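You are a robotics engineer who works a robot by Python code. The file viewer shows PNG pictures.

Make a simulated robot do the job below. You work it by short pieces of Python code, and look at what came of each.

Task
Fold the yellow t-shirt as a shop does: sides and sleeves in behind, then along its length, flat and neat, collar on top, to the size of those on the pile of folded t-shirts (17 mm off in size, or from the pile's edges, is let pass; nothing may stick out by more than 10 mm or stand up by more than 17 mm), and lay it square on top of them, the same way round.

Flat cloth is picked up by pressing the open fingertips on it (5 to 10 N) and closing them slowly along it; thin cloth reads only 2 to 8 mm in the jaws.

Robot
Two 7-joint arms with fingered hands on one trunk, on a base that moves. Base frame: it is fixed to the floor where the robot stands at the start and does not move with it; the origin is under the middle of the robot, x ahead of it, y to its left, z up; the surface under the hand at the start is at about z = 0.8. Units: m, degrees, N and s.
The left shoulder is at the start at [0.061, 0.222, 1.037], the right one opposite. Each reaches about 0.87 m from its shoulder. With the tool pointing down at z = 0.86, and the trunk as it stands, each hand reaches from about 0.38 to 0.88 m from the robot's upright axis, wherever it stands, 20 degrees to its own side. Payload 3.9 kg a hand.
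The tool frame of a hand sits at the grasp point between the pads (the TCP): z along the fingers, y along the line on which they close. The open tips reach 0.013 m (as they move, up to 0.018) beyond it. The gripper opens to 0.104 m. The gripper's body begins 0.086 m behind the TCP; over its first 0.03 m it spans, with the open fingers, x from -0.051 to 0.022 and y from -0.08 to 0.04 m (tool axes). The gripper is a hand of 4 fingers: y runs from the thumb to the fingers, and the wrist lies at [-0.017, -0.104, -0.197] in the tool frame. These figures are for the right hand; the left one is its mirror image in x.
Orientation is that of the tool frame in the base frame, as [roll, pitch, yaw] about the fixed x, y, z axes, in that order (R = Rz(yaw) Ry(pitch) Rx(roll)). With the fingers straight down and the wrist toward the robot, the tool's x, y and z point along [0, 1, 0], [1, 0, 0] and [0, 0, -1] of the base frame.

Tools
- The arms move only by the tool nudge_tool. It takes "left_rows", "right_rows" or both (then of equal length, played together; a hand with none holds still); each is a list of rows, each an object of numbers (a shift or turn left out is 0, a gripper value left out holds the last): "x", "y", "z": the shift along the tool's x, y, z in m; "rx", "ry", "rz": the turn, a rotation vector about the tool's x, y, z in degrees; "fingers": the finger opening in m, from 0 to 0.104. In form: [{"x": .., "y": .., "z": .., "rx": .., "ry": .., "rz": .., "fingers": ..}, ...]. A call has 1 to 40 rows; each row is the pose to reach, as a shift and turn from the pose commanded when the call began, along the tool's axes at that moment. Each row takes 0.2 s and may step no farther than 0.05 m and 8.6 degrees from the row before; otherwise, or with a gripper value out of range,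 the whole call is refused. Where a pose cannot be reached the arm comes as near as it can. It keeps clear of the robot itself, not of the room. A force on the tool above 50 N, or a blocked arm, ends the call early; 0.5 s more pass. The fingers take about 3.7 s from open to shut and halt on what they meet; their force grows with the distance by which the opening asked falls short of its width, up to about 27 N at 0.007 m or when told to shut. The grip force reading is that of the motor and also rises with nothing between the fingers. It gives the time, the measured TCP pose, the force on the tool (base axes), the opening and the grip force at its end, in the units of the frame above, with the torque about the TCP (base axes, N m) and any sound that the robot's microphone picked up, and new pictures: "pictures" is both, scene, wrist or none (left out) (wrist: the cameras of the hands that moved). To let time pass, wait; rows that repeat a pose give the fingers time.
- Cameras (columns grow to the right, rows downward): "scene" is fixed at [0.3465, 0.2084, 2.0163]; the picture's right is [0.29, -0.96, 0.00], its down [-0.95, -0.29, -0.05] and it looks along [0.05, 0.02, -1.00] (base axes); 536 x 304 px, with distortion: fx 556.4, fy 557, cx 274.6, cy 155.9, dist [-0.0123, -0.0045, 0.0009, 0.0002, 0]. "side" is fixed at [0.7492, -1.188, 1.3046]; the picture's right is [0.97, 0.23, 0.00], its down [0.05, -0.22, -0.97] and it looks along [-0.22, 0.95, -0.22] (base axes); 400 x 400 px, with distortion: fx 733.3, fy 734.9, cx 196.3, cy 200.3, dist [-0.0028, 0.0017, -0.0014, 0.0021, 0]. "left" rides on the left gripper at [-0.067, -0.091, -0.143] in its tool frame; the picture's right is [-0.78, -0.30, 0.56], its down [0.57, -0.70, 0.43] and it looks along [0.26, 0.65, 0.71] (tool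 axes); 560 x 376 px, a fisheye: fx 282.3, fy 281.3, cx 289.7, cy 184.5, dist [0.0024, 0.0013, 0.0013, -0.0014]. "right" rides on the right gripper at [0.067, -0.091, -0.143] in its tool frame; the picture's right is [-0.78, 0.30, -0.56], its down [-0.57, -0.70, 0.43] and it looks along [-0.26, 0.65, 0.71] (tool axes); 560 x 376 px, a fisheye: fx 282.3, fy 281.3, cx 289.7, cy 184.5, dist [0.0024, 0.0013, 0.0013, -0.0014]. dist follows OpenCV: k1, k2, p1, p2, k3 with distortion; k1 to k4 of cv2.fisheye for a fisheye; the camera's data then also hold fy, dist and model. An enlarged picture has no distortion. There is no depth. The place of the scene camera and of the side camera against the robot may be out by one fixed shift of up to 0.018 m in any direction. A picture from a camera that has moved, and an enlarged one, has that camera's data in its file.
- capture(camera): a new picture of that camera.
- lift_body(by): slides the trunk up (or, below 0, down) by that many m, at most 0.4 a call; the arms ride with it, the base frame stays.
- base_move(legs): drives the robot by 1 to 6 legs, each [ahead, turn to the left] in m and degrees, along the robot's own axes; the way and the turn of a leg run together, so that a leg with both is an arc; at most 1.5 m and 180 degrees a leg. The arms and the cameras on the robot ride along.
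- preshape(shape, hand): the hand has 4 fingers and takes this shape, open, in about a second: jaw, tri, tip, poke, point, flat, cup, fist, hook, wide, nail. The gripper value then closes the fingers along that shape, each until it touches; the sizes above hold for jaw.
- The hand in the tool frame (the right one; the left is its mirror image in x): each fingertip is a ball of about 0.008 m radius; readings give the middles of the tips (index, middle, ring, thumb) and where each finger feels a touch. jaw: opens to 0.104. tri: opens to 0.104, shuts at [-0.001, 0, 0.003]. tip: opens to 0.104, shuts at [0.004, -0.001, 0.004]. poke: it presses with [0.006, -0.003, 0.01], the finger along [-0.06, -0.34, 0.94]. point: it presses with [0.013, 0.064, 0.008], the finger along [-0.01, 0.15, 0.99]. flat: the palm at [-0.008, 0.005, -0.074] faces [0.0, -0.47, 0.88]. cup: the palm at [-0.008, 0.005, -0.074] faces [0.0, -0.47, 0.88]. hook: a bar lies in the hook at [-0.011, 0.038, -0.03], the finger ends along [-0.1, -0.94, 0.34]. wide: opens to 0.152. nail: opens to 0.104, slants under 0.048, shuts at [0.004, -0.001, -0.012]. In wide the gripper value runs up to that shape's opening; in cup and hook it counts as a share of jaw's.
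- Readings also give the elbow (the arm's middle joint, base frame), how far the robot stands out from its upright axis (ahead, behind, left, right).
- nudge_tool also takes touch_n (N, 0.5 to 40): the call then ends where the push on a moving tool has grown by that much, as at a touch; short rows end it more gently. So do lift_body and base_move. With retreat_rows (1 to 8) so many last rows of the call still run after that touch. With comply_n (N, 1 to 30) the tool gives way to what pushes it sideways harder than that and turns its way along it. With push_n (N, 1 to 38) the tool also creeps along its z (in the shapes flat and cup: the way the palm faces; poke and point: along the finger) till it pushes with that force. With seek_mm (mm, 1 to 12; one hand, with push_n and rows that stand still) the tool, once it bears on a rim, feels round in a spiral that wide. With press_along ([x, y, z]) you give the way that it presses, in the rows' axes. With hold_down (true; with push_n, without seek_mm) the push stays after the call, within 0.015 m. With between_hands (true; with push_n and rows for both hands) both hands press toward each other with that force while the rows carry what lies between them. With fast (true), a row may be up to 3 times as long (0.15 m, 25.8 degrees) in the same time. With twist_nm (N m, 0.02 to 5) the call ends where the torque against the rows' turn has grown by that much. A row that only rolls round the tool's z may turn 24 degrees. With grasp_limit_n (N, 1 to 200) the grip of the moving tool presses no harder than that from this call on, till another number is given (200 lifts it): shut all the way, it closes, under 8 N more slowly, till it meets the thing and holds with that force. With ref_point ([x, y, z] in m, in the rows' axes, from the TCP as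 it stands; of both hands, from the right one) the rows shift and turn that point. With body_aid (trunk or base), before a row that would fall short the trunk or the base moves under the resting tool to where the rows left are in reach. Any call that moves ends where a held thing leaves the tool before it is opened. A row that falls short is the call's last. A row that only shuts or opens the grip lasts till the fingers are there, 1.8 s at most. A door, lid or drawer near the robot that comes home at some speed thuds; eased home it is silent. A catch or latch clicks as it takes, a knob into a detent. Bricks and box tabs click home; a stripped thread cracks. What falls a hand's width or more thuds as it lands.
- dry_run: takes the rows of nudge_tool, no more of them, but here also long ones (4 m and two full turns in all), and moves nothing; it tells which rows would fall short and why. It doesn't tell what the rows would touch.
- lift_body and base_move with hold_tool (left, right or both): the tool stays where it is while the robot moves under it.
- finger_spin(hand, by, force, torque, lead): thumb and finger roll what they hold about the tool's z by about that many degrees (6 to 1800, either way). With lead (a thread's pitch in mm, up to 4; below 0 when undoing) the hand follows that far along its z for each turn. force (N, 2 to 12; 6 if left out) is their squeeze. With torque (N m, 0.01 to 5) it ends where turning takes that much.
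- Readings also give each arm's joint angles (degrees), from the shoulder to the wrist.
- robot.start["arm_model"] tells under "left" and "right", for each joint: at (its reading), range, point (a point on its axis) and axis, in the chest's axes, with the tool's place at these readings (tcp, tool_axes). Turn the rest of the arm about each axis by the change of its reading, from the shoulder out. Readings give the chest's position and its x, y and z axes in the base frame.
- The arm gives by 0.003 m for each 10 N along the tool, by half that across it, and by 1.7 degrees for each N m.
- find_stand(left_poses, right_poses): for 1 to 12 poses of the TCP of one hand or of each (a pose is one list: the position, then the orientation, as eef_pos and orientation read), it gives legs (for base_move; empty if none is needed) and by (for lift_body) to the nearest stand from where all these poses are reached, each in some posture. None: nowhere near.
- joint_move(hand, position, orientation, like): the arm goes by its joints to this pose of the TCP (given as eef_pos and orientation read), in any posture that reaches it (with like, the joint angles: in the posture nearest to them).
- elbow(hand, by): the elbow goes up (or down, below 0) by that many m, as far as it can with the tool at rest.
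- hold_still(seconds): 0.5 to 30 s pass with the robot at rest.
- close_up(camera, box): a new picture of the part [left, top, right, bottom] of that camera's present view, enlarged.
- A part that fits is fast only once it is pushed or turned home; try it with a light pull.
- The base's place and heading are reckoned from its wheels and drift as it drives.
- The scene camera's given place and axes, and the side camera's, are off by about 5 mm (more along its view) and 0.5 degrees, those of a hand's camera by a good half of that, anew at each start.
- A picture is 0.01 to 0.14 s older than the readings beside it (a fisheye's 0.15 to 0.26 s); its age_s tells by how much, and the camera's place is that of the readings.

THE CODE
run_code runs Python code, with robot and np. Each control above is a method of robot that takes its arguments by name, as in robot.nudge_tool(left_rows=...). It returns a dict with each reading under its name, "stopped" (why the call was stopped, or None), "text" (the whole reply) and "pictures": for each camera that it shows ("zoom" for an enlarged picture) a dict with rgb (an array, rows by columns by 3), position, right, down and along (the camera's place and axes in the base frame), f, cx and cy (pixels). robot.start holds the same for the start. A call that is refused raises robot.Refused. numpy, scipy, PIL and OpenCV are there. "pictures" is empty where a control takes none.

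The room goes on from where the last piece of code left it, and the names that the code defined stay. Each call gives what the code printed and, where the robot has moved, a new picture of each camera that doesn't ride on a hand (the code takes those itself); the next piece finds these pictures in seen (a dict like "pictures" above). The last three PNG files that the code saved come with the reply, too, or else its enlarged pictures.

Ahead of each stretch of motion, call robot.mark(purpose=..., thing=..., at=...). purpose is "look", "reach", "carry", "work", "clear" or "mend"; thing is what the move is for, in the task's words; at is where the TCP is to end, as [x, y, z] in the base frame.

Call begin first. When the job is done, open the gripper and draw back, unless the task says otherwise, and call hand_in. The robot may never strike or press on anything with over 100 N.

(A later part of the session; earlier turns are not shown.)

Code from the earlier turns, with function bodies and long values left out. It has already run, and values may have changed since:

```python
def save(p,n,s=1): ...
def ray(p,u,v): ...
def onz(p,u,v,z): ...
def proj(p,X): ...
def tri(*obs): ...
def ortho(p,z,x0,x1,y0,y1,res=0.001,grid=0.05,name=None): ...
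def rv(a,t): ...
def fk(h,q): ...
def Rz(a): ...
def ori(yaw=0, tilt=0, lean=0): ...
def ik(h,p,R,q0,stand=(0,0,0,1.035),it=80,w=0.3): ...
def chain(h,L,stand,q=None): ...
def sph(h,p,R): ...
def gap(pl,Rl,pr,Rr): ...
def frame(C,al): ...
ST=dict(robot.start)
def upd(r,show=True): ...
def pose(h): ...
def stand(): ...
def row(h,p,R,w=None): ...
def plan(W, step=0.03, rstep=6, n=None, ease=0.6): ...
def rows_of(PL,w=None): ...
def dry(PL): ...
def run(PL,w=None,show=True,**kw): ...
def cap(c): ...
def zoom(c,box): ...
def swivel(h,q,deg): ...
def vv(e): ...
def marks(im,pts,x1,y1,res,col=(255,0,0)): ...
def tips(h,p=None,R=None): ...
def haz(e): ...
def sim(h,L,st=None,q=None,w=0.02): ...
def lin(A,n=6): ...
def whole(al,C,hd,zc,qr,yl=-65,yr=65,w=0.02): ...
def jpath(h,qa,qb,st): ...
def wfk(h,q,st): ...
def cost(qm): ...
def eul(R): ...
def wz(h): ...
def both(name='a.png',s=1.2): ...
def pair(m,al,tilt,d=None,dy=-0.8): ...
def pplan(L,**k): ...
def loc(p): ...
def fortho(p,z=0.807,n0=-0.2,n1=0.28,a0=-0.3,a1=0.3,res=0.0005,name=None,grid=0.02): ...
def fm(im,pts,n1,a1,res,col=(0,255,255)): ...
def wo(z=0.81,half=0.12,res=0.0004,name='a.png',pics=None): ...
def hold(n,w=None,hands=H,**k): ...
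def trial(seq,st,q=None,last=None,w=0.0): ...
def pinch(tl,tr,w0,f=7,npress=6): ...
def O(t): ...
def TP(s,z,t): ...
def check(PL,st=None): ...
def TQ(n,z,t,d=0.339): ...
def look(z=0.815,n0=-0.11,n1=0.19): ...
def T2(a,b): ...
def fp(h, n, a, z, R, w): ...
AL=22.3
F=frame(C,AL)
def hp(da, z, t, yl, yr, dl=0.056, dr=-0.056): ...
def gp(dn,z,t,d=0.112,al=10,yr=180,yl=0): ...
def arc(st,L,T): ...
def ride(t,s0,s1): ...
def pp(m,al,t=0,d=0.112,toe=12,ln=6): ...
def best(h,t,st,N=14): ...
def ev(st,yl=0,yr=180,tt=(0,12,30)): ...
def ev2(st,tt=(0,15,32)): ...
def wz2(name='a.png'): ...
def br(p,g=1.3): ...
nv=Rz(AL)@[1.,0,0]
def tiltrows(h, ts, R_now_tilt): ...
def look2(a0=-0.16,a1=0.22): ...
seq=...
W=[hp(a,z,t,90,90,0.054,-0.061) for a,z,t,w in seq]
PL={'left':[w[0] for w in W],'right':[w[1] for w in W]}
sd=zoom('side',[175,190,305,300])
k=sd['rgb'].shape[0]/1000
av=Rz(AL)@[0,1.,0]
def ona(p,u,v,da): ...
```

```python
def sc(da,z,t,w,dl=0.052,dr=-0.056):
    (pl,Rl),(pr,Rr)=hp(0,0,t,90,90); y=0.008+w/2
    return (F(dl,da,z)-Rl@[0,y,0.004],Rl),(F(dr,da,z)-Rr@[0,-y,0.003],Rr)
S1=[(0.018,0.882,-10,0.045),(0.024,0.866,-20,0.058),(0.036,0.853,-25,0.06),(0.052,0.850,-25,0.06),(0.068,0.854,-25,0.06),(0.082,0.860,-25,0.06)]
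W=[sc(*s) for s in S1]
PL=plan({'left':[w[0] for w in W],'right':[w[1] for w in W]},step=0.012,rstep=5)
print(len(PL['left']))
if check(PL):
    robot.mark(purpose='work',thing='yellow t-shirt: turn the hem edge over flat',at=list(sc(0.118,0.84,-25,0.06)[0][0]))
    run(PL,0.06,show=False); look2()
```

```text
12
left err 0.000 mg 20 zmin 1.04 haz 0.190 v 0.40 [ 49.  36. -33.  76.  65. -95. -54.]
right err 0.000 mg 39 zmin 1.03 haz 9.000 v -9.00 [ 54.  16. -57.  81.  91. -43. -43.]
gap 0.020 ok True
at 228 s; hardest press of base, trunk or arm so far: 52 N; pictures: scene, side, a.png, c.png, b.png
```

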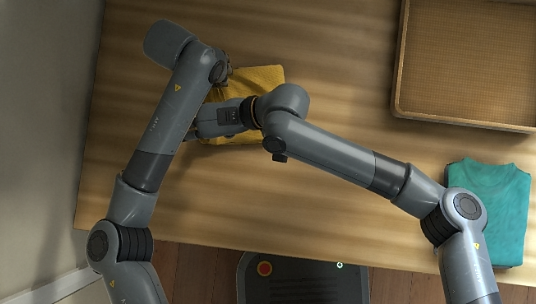

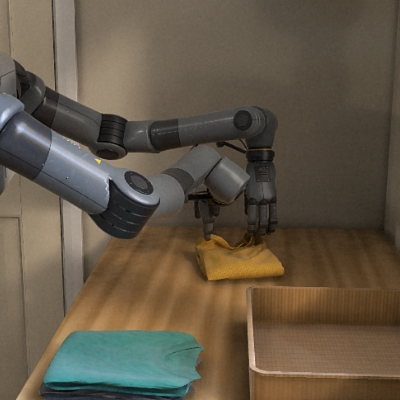

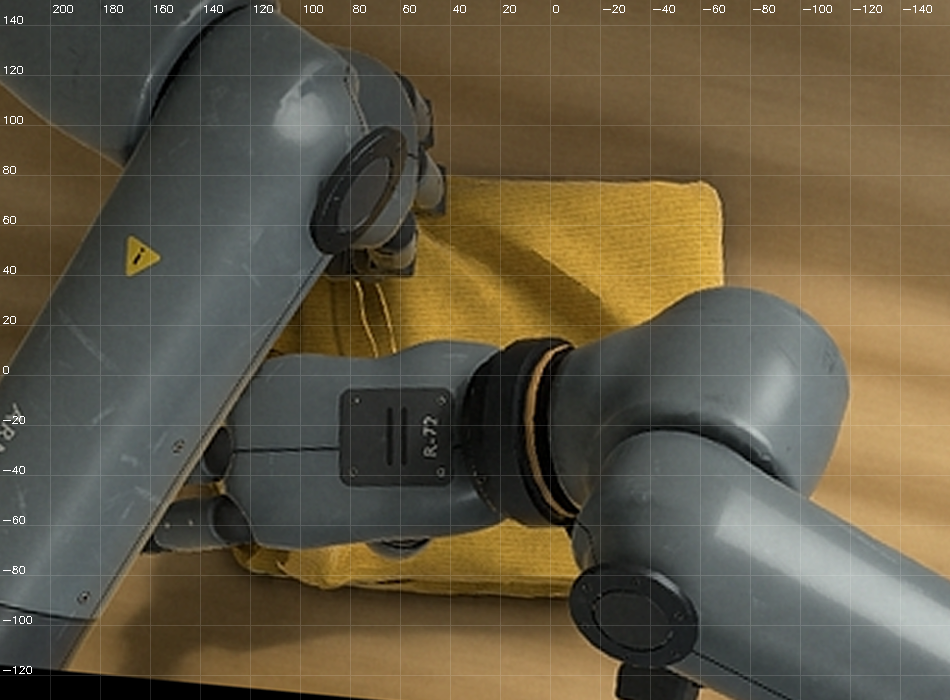

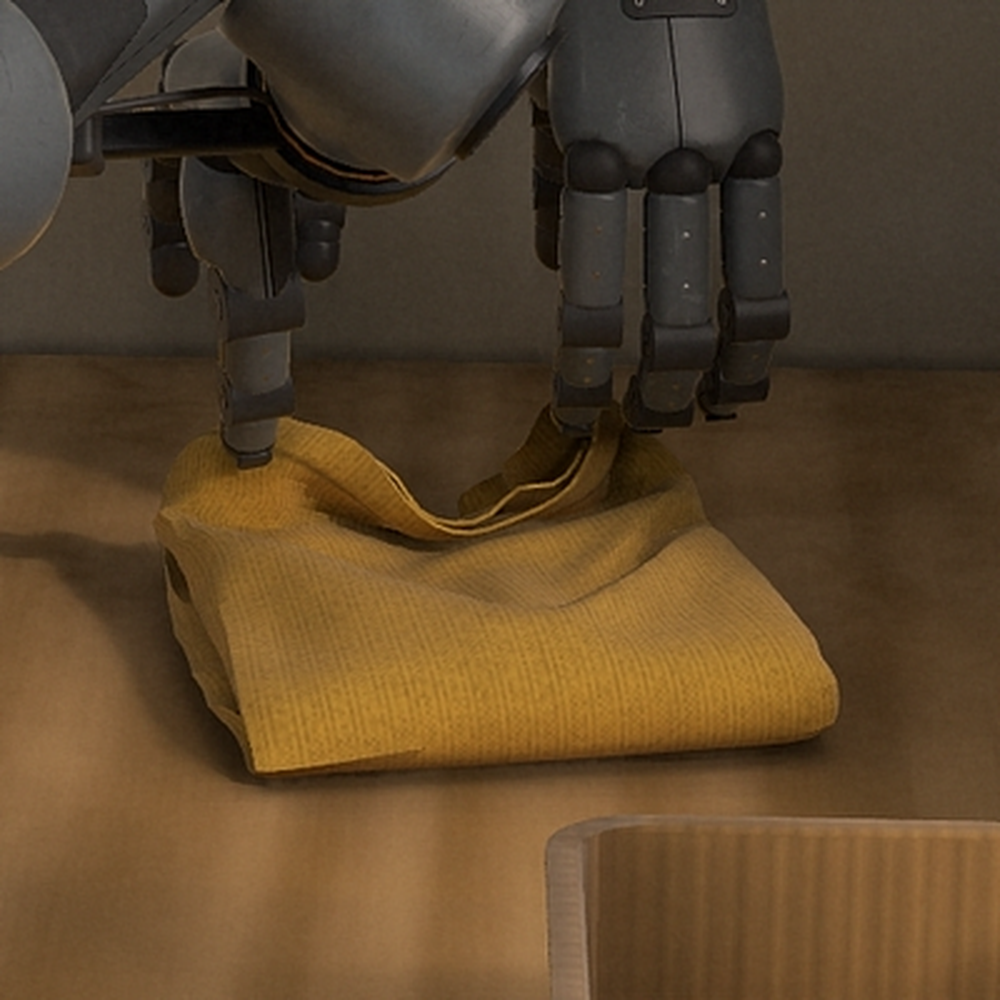

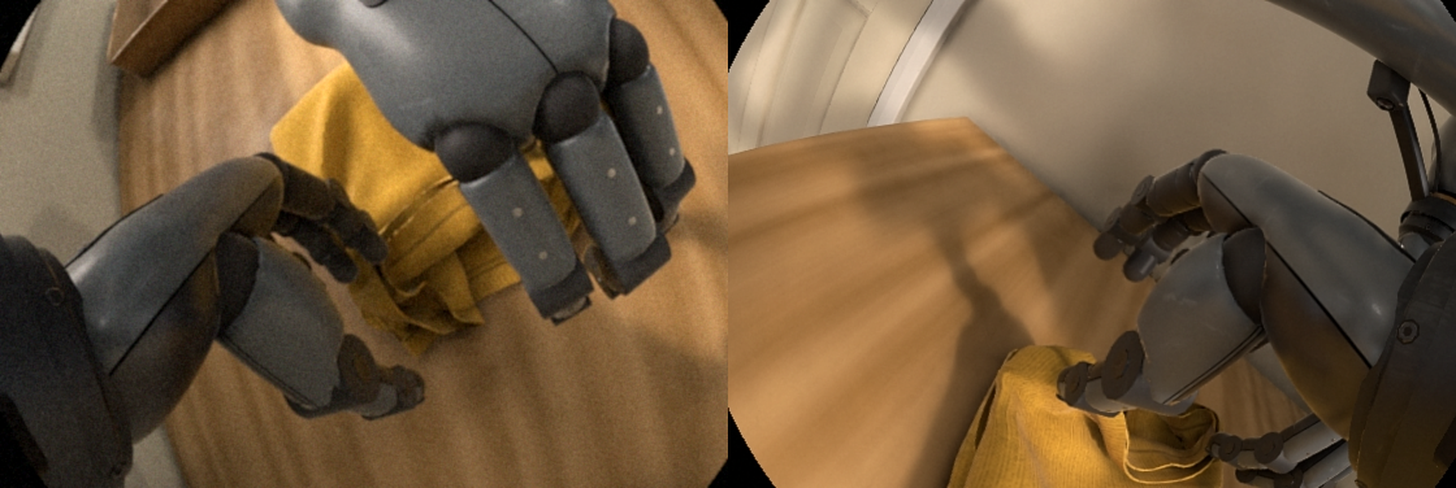

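```python
S2=[(0.095,0.857,-25,0.06),(0.110,0.850,-25,0.06),(0.120,0.840,-25,0.06),(0.123,0.831,-25,0.06)]
W=[sc(*s) for s in S2]
PL=plan({'left':[w[0] for w in W],'right':[w[1] for w in W]},step=0.011,rstep=5)
if check(PL):
    run(PL,show=False); look2()
```

```text
left err 0.000 mg 20 zmin 1.05 haz 0.170 v 0.41 [ 47.  39. -34.  74.  66. -92. -60.]
right err 0.000 mg 30 zmin 1.03 haz 9.000 v -9.00 [ 56.   7. -58.  70.  91. -40. -48.]
gap 0.020 ok True
at 231 s; hardest press of base, trunk or arm so far: 52 N; pictures: scene, side, a.png, c.png, b.png
```

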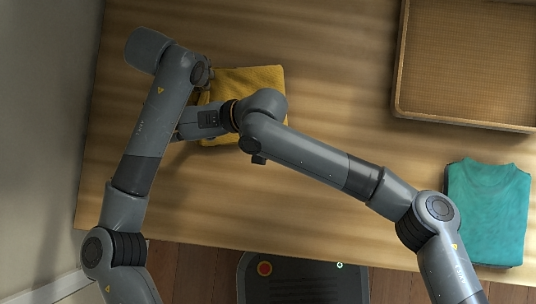

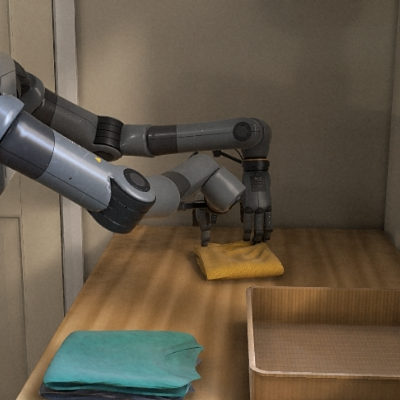

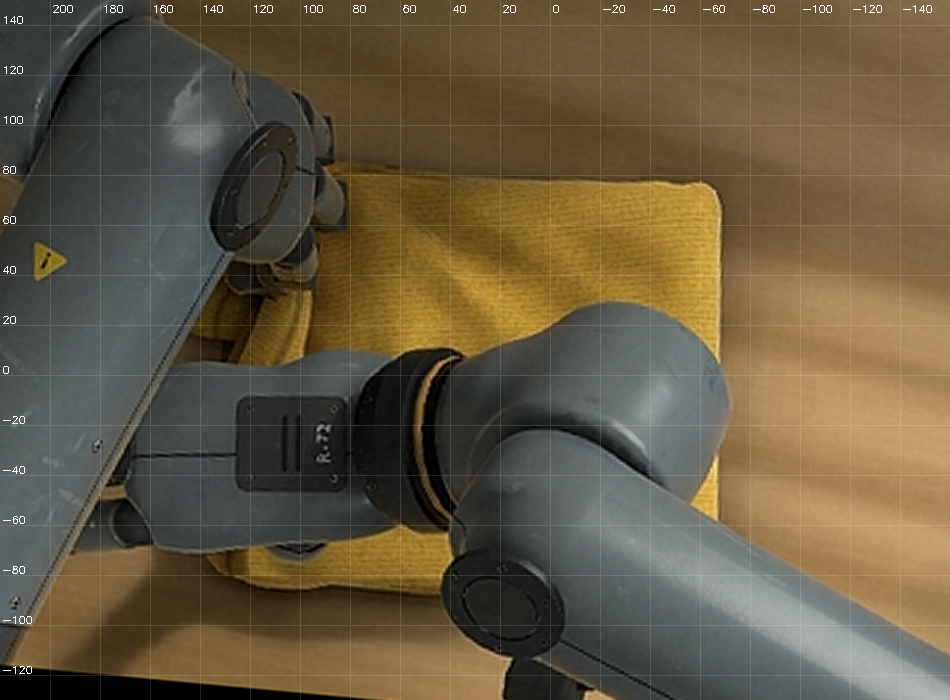

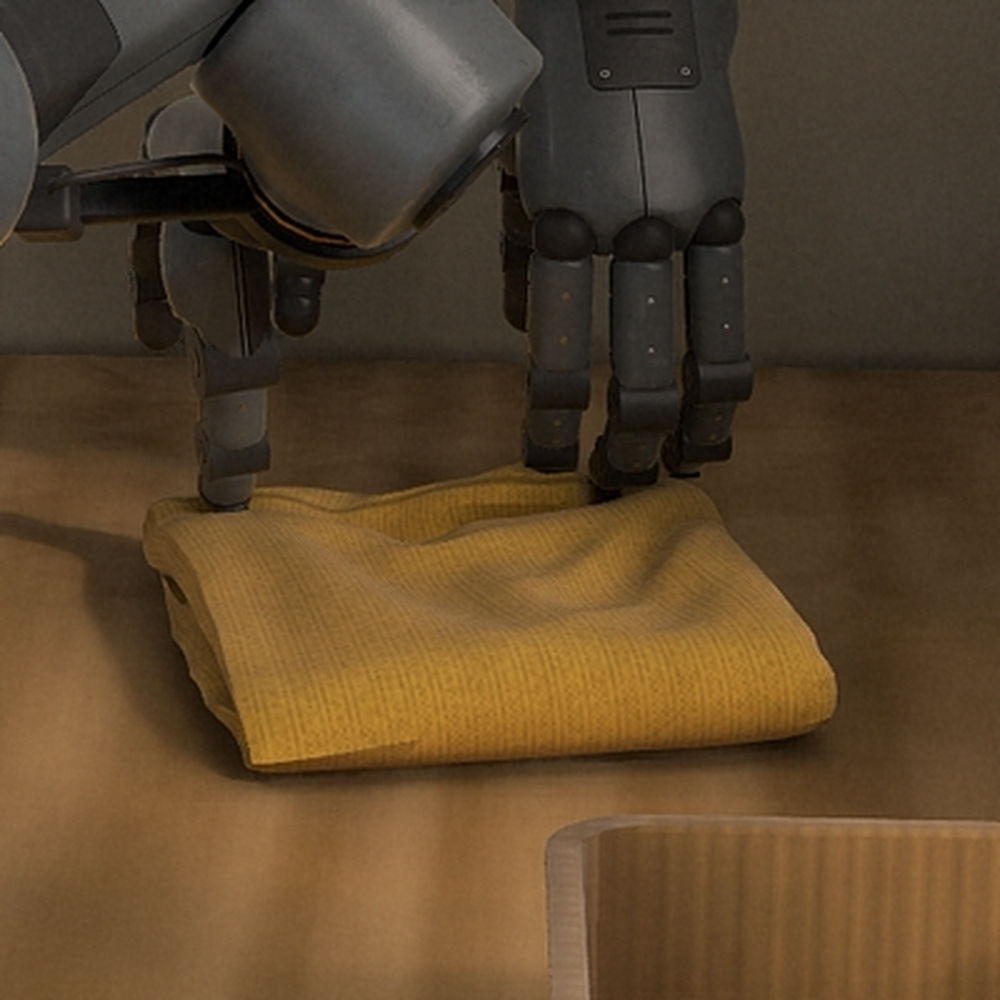

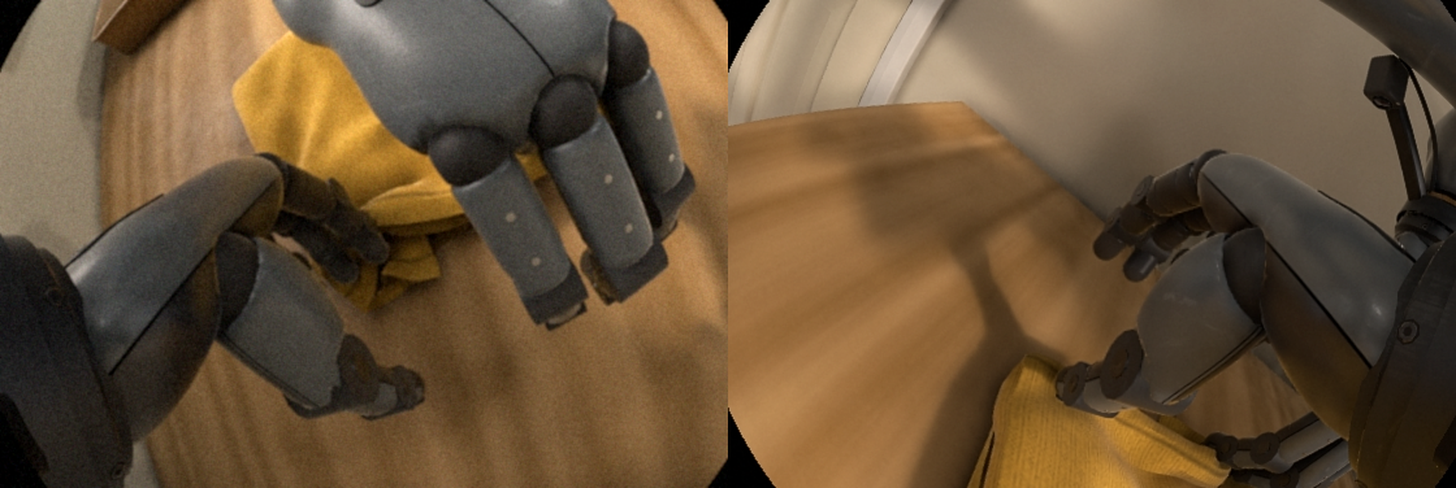

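```python
pl,Rl=pose('left'); pr,Rr=pose('right')
PL=plan({'left':[(pl+[0,0,0.018]+0.006*av,Rl),(pl+[0,0,0.045]+0.004*av,Rl),(F(0.045,0.125,0.915),hp(0,0,-22,90,90)[0][1]),(F(0.04,0.10,0.915),hp(0,0,-20,90,90)[0][1])],
 'right':[(pr+[0,0,0.02],Rr),(pr+[0,0,0.05]-0.02*av,hp(0,0,-20,90,85)[1][1]),(F(-0.075,0.02,0.92),ori(AL+65,5)),(F(-0.09,-0.08,0.91),ori(AL+40,0))]},step=0.03,rstep=6.5)
print(len(PL['left']))
if check(PL):
    robot.mark(purpose='clear',thing='yellow t-shirt',at=list(F(-0.09,-0.08,0.91)))
    run(PL,show=False); look2()
```

```text
12
left err 0.000 mg 17 zmin 1.06 haz 0.166 v 0.42 [ 48.  38. -30.  83.  70. -97. -51.]
right err 0.000 mg 20 zmin 1.04 haz 9.000 v -9.00 [ 48.  46. -63. 124.  39. -67.  43.]
gap 0.017 ok True
at 234 s; hardest press of base, trunk or arm so far: 52 N; pictures: scene, side, a.png, c.png, b.png
```

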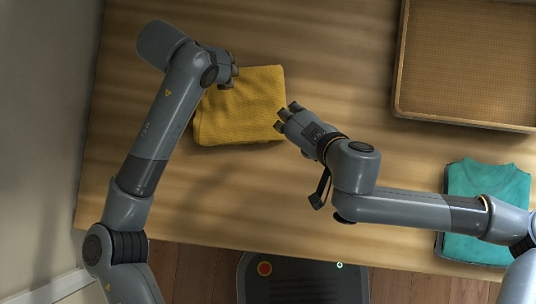

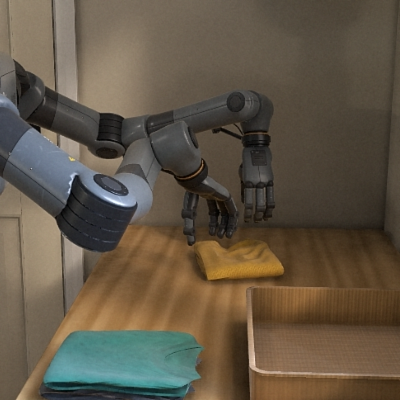

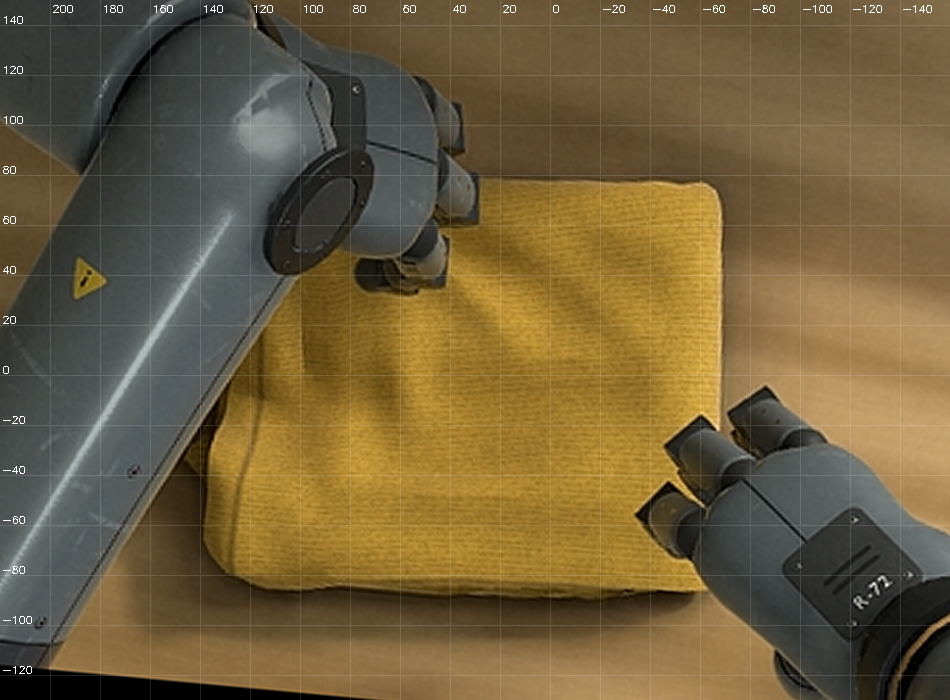

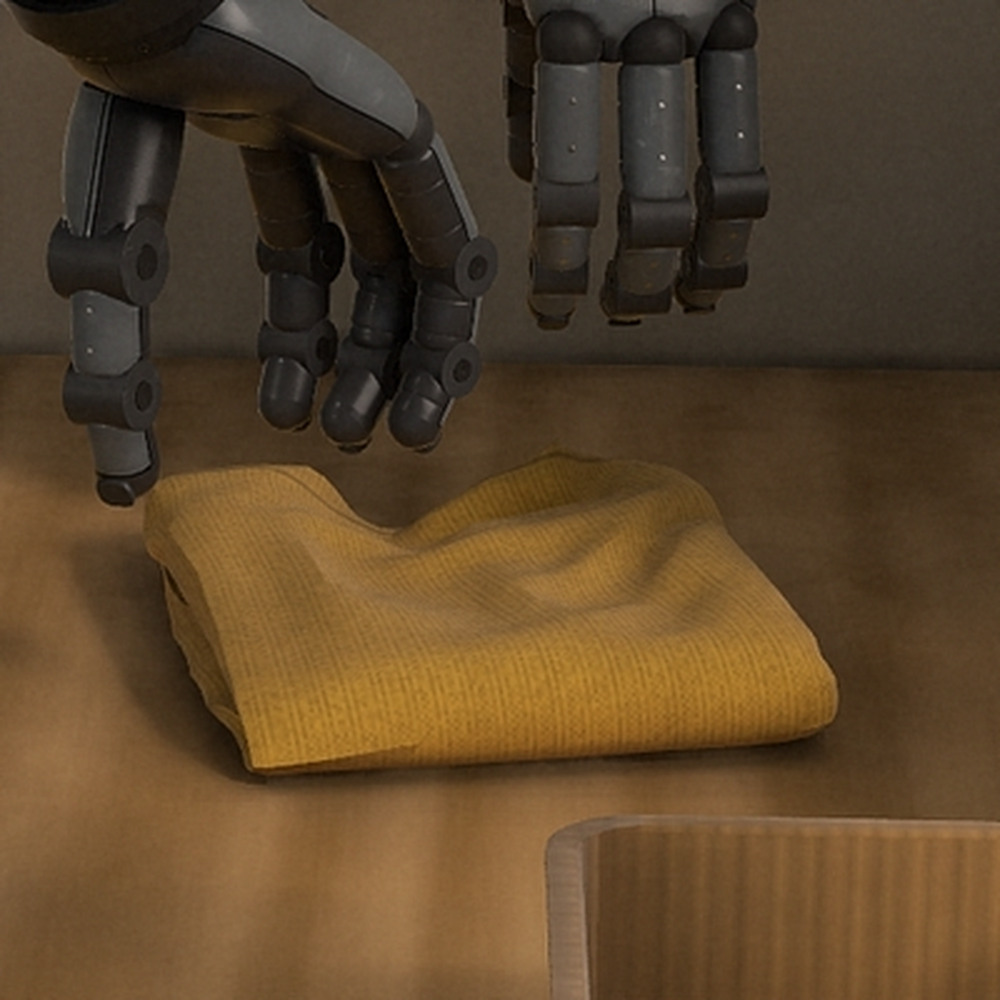

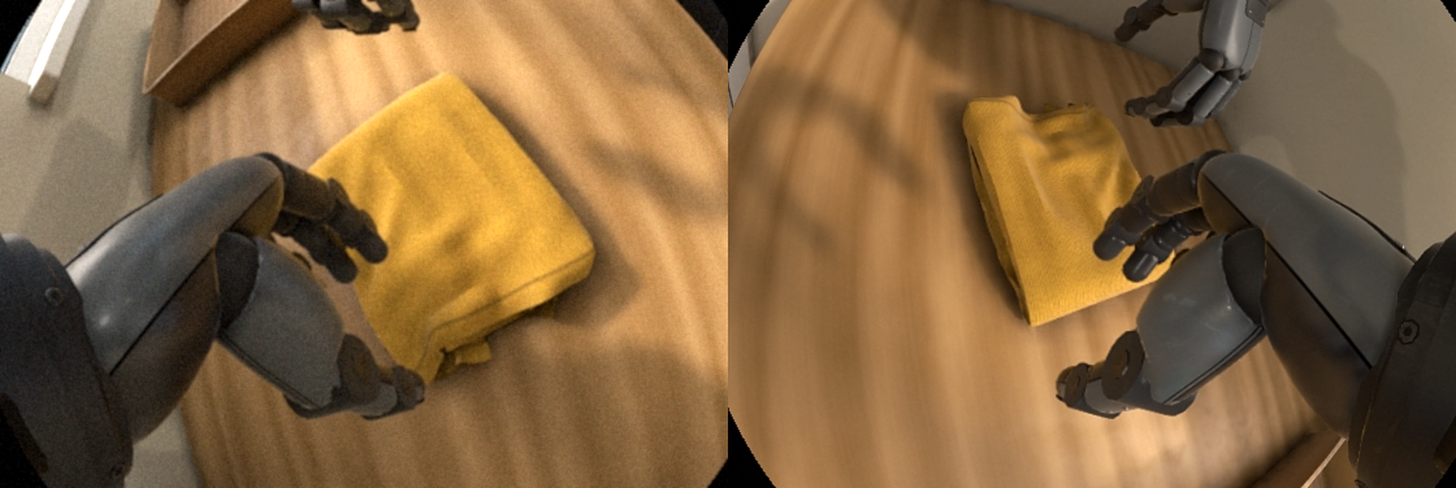

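```python
save({'rgb':br(zoom('left',[290,150,470,330]),1.1)},'a.png',1.9); save({'rgb':br(zoom('right',[160,55,360,255]),1.2)},'b.png',1.9)
for nm,u,v,da in [('near shoulder top',250,466,0.125),('far top',555,452,0.115),('far top2',680,470,0.1),('valley',400,528,0.12),('fold top',500,650,-0.055),('near side',215,560,0.05)]:
    print(nm,ona(sd,u*k,v*k,da))
```

```text
near shoulder top [-0.057  0.125  0.84 ]
far top [0.034 0.115 0.843]
far top2 [0.069 0.1   0.84 ]
valley [-0.012  0.12   0.82 ]
fold top [-0.02  -0.055  0.838]
near side [-0.08   0.05   0.834]
at 234 s; hardest press of base, trunk or arm so far: 52 N; pictures: a.png, b.png
```

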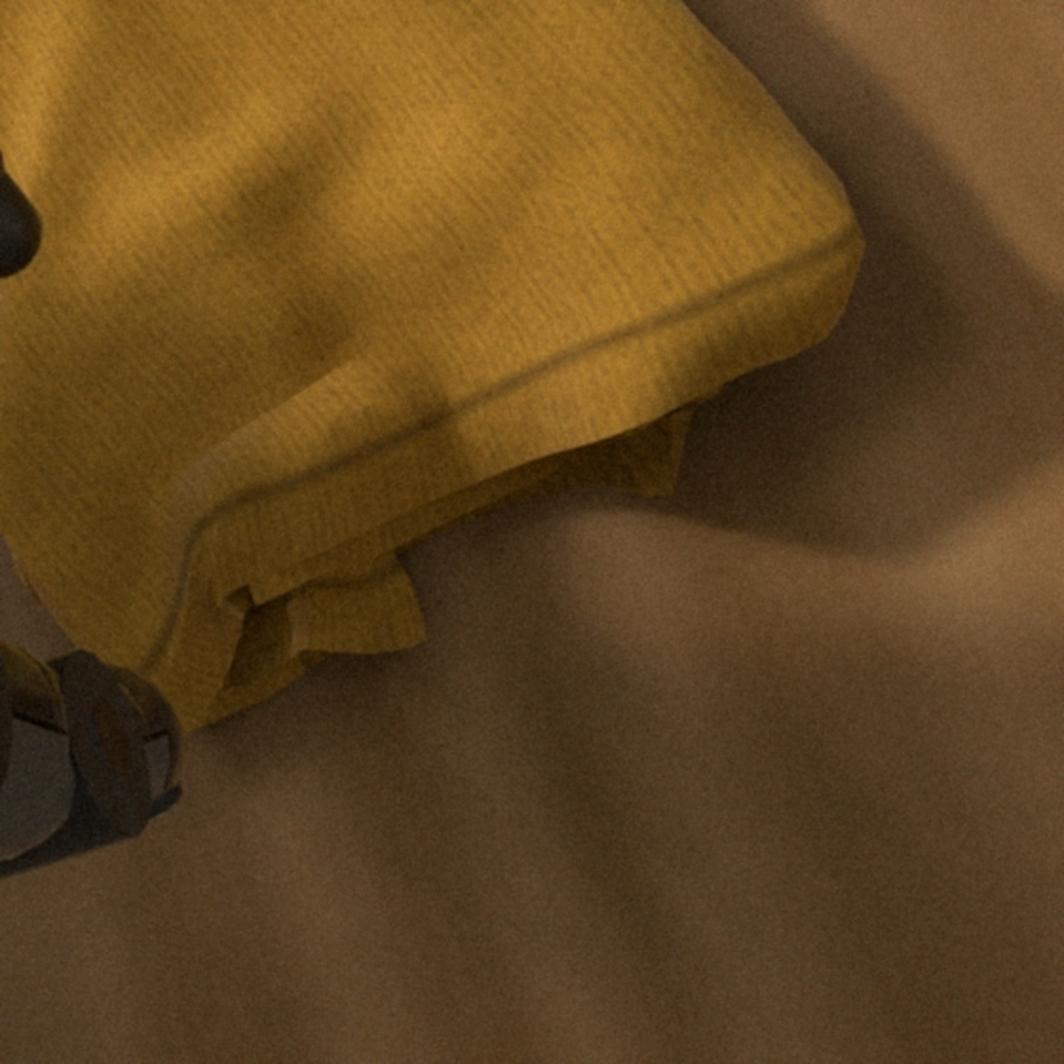

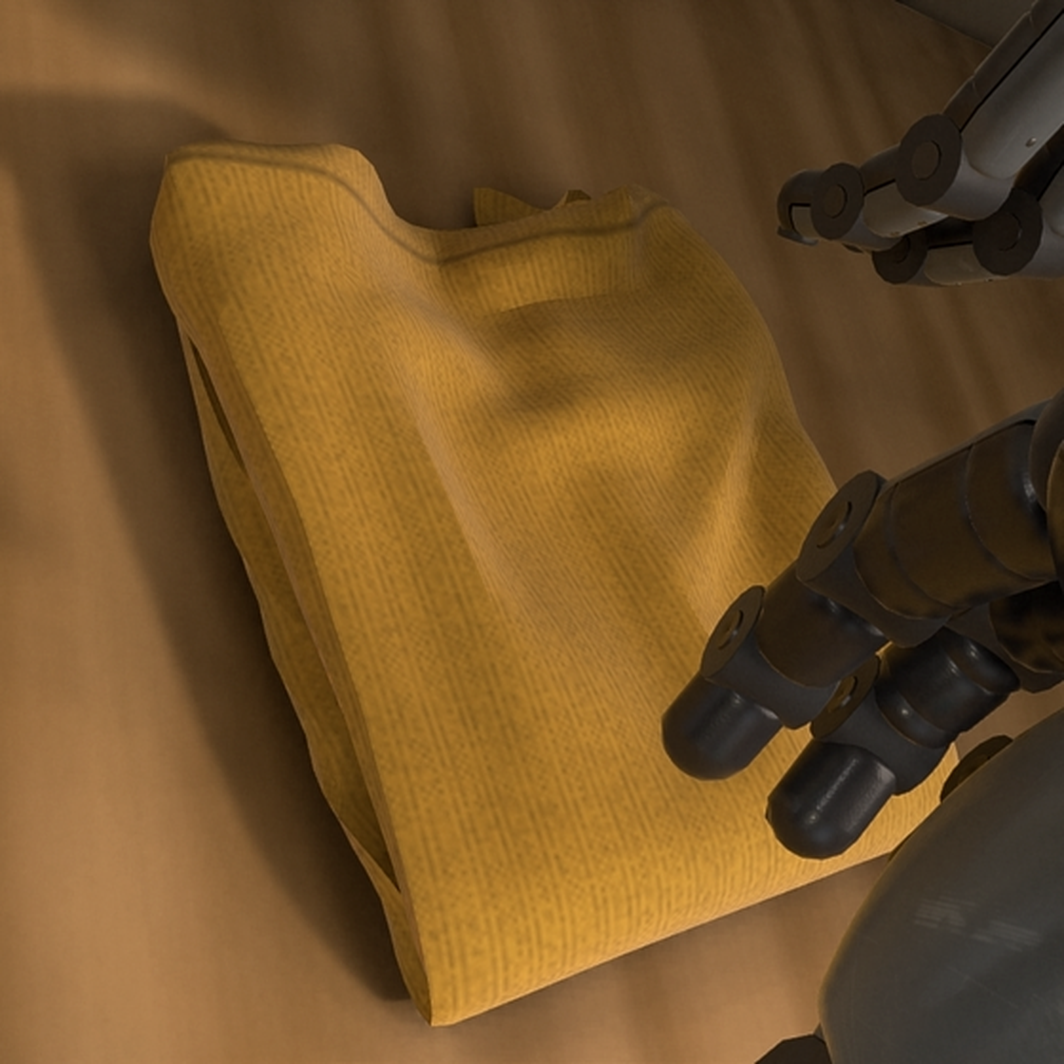

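```python
Rs=ori(AL-90,-1,-3)
PL=plan({'left':[(F(0.0,0.05,0.895),ori(AL-90,-5,-2)),(F(-0.012,0.028,0.862),Rs),(F(-0.012,0.027,0.828),Rs)]},step=0.018)
print(len(PL['left']))
# the turn
Cc=F(-0.003,0.038,0); C1=np.array([0.50,0.255,0]); p0=F(-0.012,0.027,0.82)
def spin(f,p0=p0,R=Rs): 
    Q=Rz(60*f); return (Cc+(C1-Cc)*f+Q@(p0-Cc),Q@R)
print(min(gap(*spin(f),*pose('right')) for f in np.linspace(0,1,11)),min(gap(*a,*pose('right')) for a in PL['left']))
print(check(PL)); print(check({'left':PL['left']+[spin(f) for f in np.linspace(0,1,11)]}))
print(pose('right')[0])
```

```text
10
-0.03046040033105106 0.023104726661831214
left err 0.000 mg 18 zmin 1.00 haz 0.149 v 0.41 [ 33.  32. -25.  88.  75. -85. -54.]
gap 0.023 ok True
True
left err 0.000 mg 18 zmin 0.93 haz 0.143 v 0.41 [ 19.  19. -33. 105.  21. -72.  16.]
gap -0.030 ok False
False
[0.4555 0.1943 0.9088]
at 234 s; hardest press of base, trunk or arm so far: 52 N; pictures: none, as the robot has not moved
```

```python
Rr_=ori(15,0,4); pr_w=np.array([0.515,0.05,0.93])
pr,Rr=pose('right')
PL=plan({'left':[(F(0.0,0.05,0.895),ori(AL-90,-5,-2)),(F(-0.012,0.028,0.862),Rs),(F(-0.012,0.027,0.828),Rs)],'right':[(pr+(pr_w-pr)*0.4,ori(44,0,2)),(pr+(pr_w-pr)*0.75,ori(26,0,3)),(pr_w,Rr_)]},step=0.02,rstep=6)
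print(len(PL['left']),min(gap(*spin(f),pr_w,Rr_) for f in np.linspace(0,1,11)))
if check(PL):
    robot.mark(purpose='reach',thing='yellow t-shirt: press on the folded shirt to turn it',at=list(p0))
    run(PL,{'left':0.088,'right':0.032},show=False)
    tq0=np.array(ST['left_ft_torque']); f0=np.array(ST['left_force']); print(f0,tq0)
    hold(5,hands=['left'],push_n=4.5)
    tq=np.array(ST['left_ft_torque'])-tq0; f=np.array(ST['left_force'])-f0
    print(ST['left_eef_pos'],f,tq,'centre along a',tq@nv/f[2],np.round(tips('left')[:,2],4)); look2()
```

```text
10 0.1057011051621711
left err 0.000 mg 18 zmin 1.00 haz 0.149 v 0.41 [ 33.  32. -25.  88.  75. -85. -54.]
right err 0.000 mg 8 zmin 1.06 haz 9.000 v -9.00 [ 31.  60. -48. 136.  27. -84.  78.]
gap 0.089 ok True
[-0.4  0.5  0.9] [-0.1  -0.06 -0.02]
[0.4864, 0.3239, 0.8237] [-0.3  0.5  2.5] [-0.11 -0.05  0.  ] centre along a -0.04829835079955451 [0.8185 0.8182 0.8214 0.8211]
at 238 s; hardest press of base, trunk or arm so far: 52 N; pictures: scene, side, a.png, c.png, b.png
```

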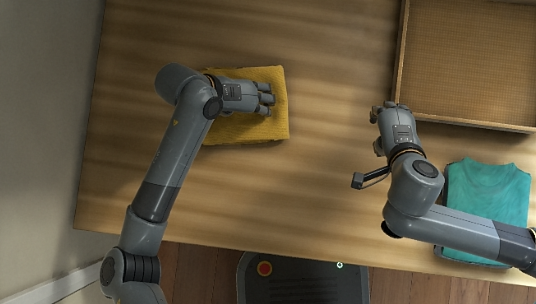

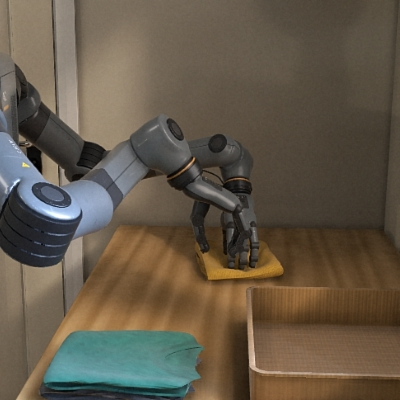

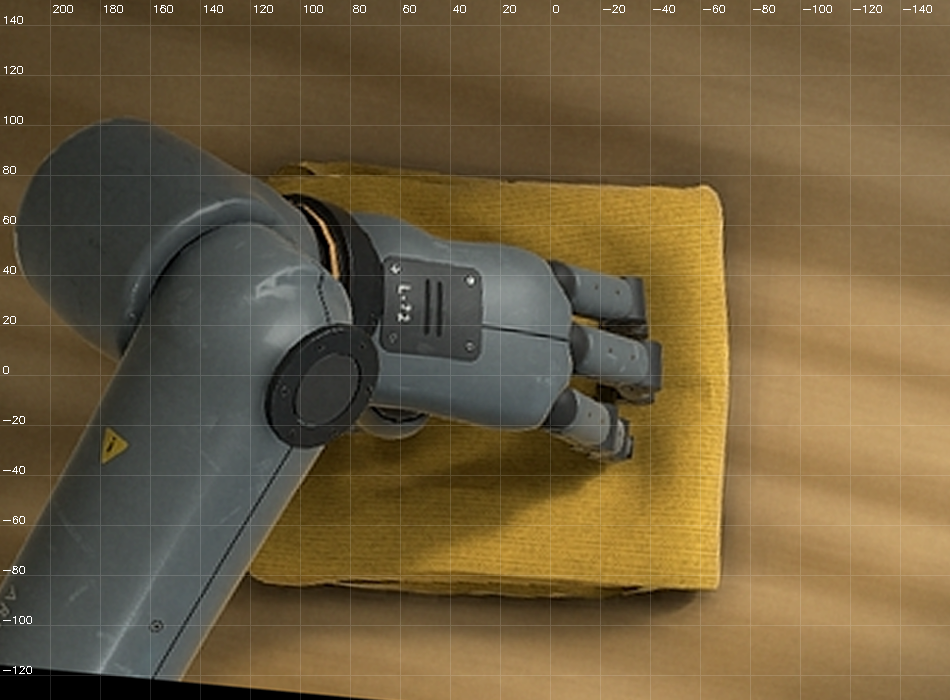

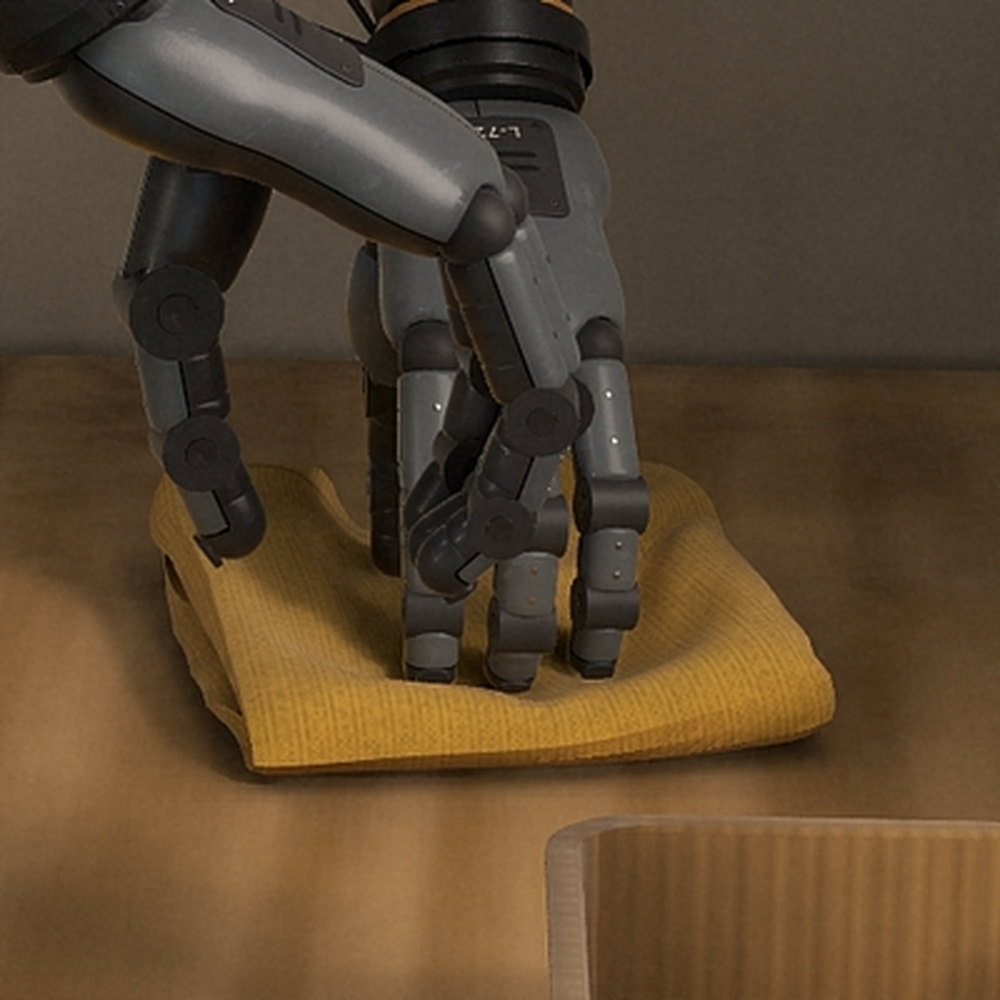

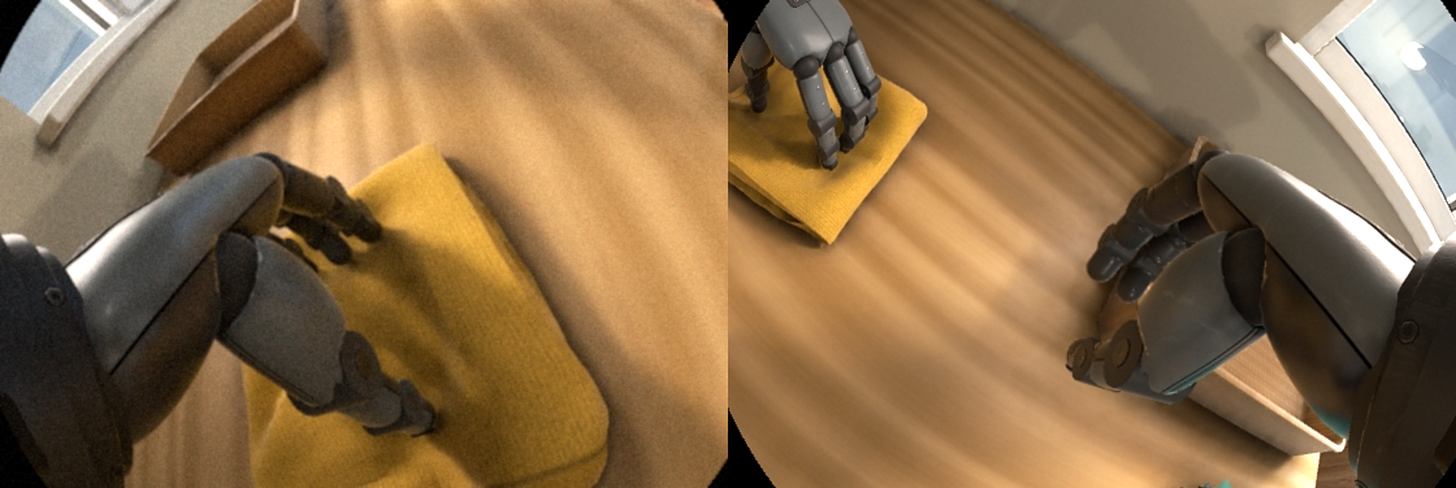

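```python
p0,Rm=pose('left')
def spin(f,tl=1.2):
    Q=Rz(60*f); p=Cc+(C1-Cc)*f+Q@(p0-Cc); return (p,Q@Rm@rv(np.array([1.,0,0]),np.radians(-tl)))
robot.mark(purpose='work',thing='yellow t-shirt: turn the folded shirt on the table',at=list(spin(1)[0]))
PL={'left':[spin(f) for f in (0.0,0.03,0.09,0.17,0.26,0.34)]}
run(PL,push_n=4.5)
Zs=zoom('scene',[150,25,390,185]); save({'rgb':br(Zs)},'a.png',2); save({'rgb':np.hstack([br(cap('left')),br(cap('right'))])},'b.png',1.3)
```

```text
t 239.6 stopped: None | base [-0.0, 0.0022, 20.3] chest z 1.1852 out [0.64, 0.24, 0.42, 0.52]
  l [0.4942, 0.296, 0.8223] [179.8, 2.6, 42.4] F [-0.9, 1.3, 3.0] w 0.086 g 0.1 
     q [25.9, 30.2, -25.4, 97.6, 61.5, -75.4, -32.1] elb [0.094, 0.4019, 0.969]
  r [0.5142, 0.0503, 0.9311] [179.9, -3.7, 105.1] F [0.5, 0.3, -0.6] w 0.0319 g 0.1 
     q [31.3, 59.2, -48.2, 135.5, 27.2, -85.1, 77.8] elb [0.3582, -0.3441, 1.0631]
   left joints allow a turn about the tool's z of [150.0, -150.0]
   hardest press of base, trunk or arm so far 52 N
   stops so far 1
at 240 s; hardest press of base, trunk or arm so far: 52 N; pictures: scene, side, a.png, b.png
```

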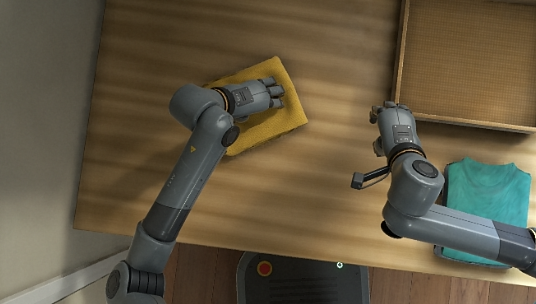

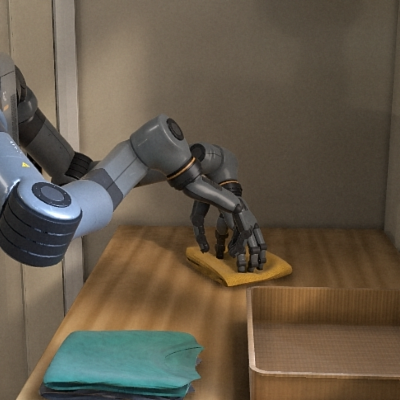

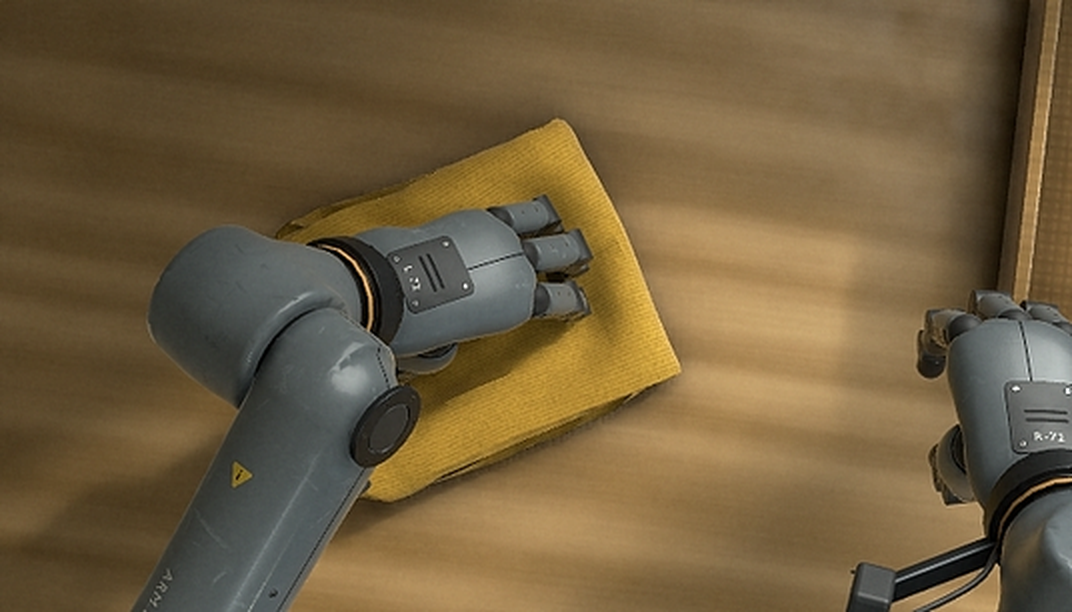

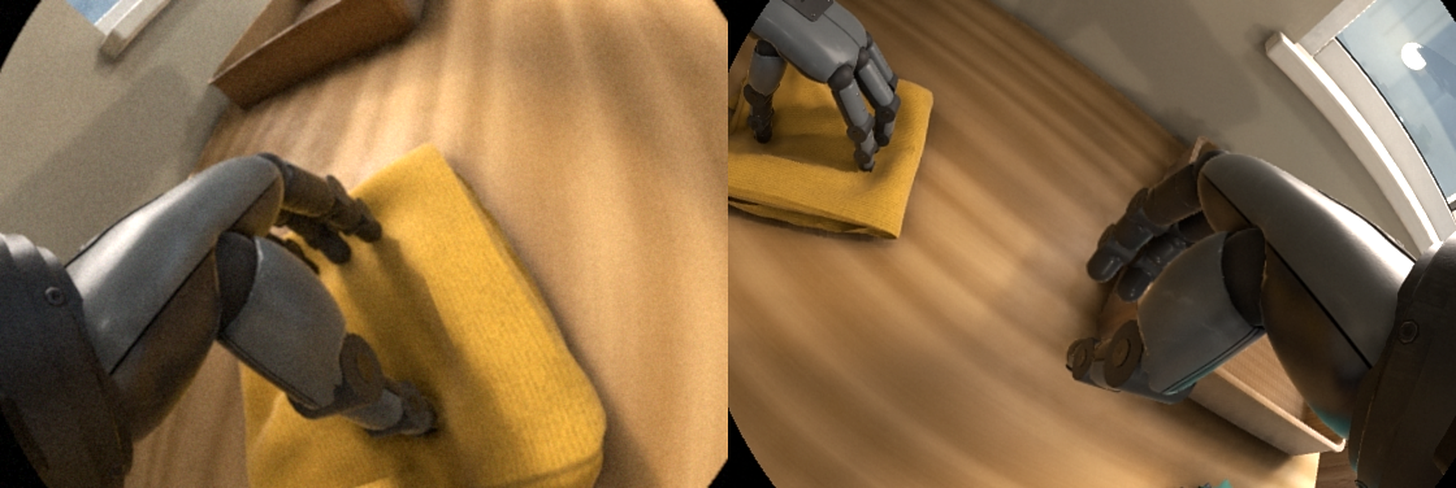

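```python
dz=pose('left')[0][2]-p0[2]
PL={'left':[(spin(f)[0]+[0,0,dz],spin(f)[1]) for f in (0.38,0.46,0.55,0.64,0.73,0.82,0.9,0.96,1.0)]}
if check(PL):
    run(PL,push_n=4.5,show=False)
    C2=C1.copy(); AL2=AL-90+60
    F2=frame(C2[:2],AL2)
    pl,Rl=pose('left')
    tl,tr=pp(F2(0.10,0,0.885),AL2,-8,0.12,15,6)
    PL=plan({'left':[(pl+[0,0,0.03],Rl),(F2(0.04,0.02,0.885),ori(AL2-6,-3,-4)),tl]},step=0.022)
    if check(PL):
        robot.mark(purpose='reach',thing='yellow t-shirt: the corners of the fold',at=list(F2(0.10,0.06,0.82)))
        n=len(PL['left']); run(PL,[0.088]*3+[0.034]*(n-3))
    C,AL,F=tuple(C2[:2]),AL2,F2; av=Rz(AL)@[0,1.,0]; nv=Rz(AL)@[1.,0,0]
    Zs=zoom('scene',[170,20,380,180]); fortho(Zs,0.82,n0=-0.15,n1=0.17,a0=-0.16,a1=0.16,res=0.0004,name='a.png')
    save({'rgb':np.hstack([br(cap('left')),br(cap('right'))])},'b.png',1.3); save(zoom('side',[175,200,305,310]),'c.png',2.5)
```

```text
left err 0.000 mg 38 zmin 0.93 haz 0.142 v 0.38 [ 18.  19. -32. 106.  20. -72.  16.]
gap 0.106 ok True
left err 0.000 mg 34 zmin 0.93 haz 0.193 v 0.33 [ 48.  18. -24.  72.  49. -80.  -8.]
gap 0.084 ok True
t 244.5 stopped: None | base [-0.0001, 0.0022, 20.3] chest z 1.1849 out [0.75, 0.24, 0.34, 0.52]
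  l [0.6072, 0.3007, 0.8826] [-171.9, 8.0, 68.3] F [0.2, -0.1, 0.1] w 0.0312 g 0.1 
     q [48.1, 17.9, -24.3, 71.3, 48.9, -79.6, -8.1] elb [0.208, 0.3582, 1.024]
  r [0.5149, 0.0503, 0.9307] [180.0, -3.7, 105.0] F [0.8, 0.5, -0.4] w 0.0319 g 0.0 
     q [31.3, 59.2, -48.2, 135.5, 27.1, -85.2, 77.8] elb [0.3582, -0.3441, 1.0631]
   left joints allow a turn about the tool's z of [40.0, -110.0]
   hardest press of base, trunk or arm so far 52 N
   stops so far 1
at 245 s; hardest press of base, trunk or arm so far: 52 N; pictures: scene, side, a.png, b.png, c.png
```

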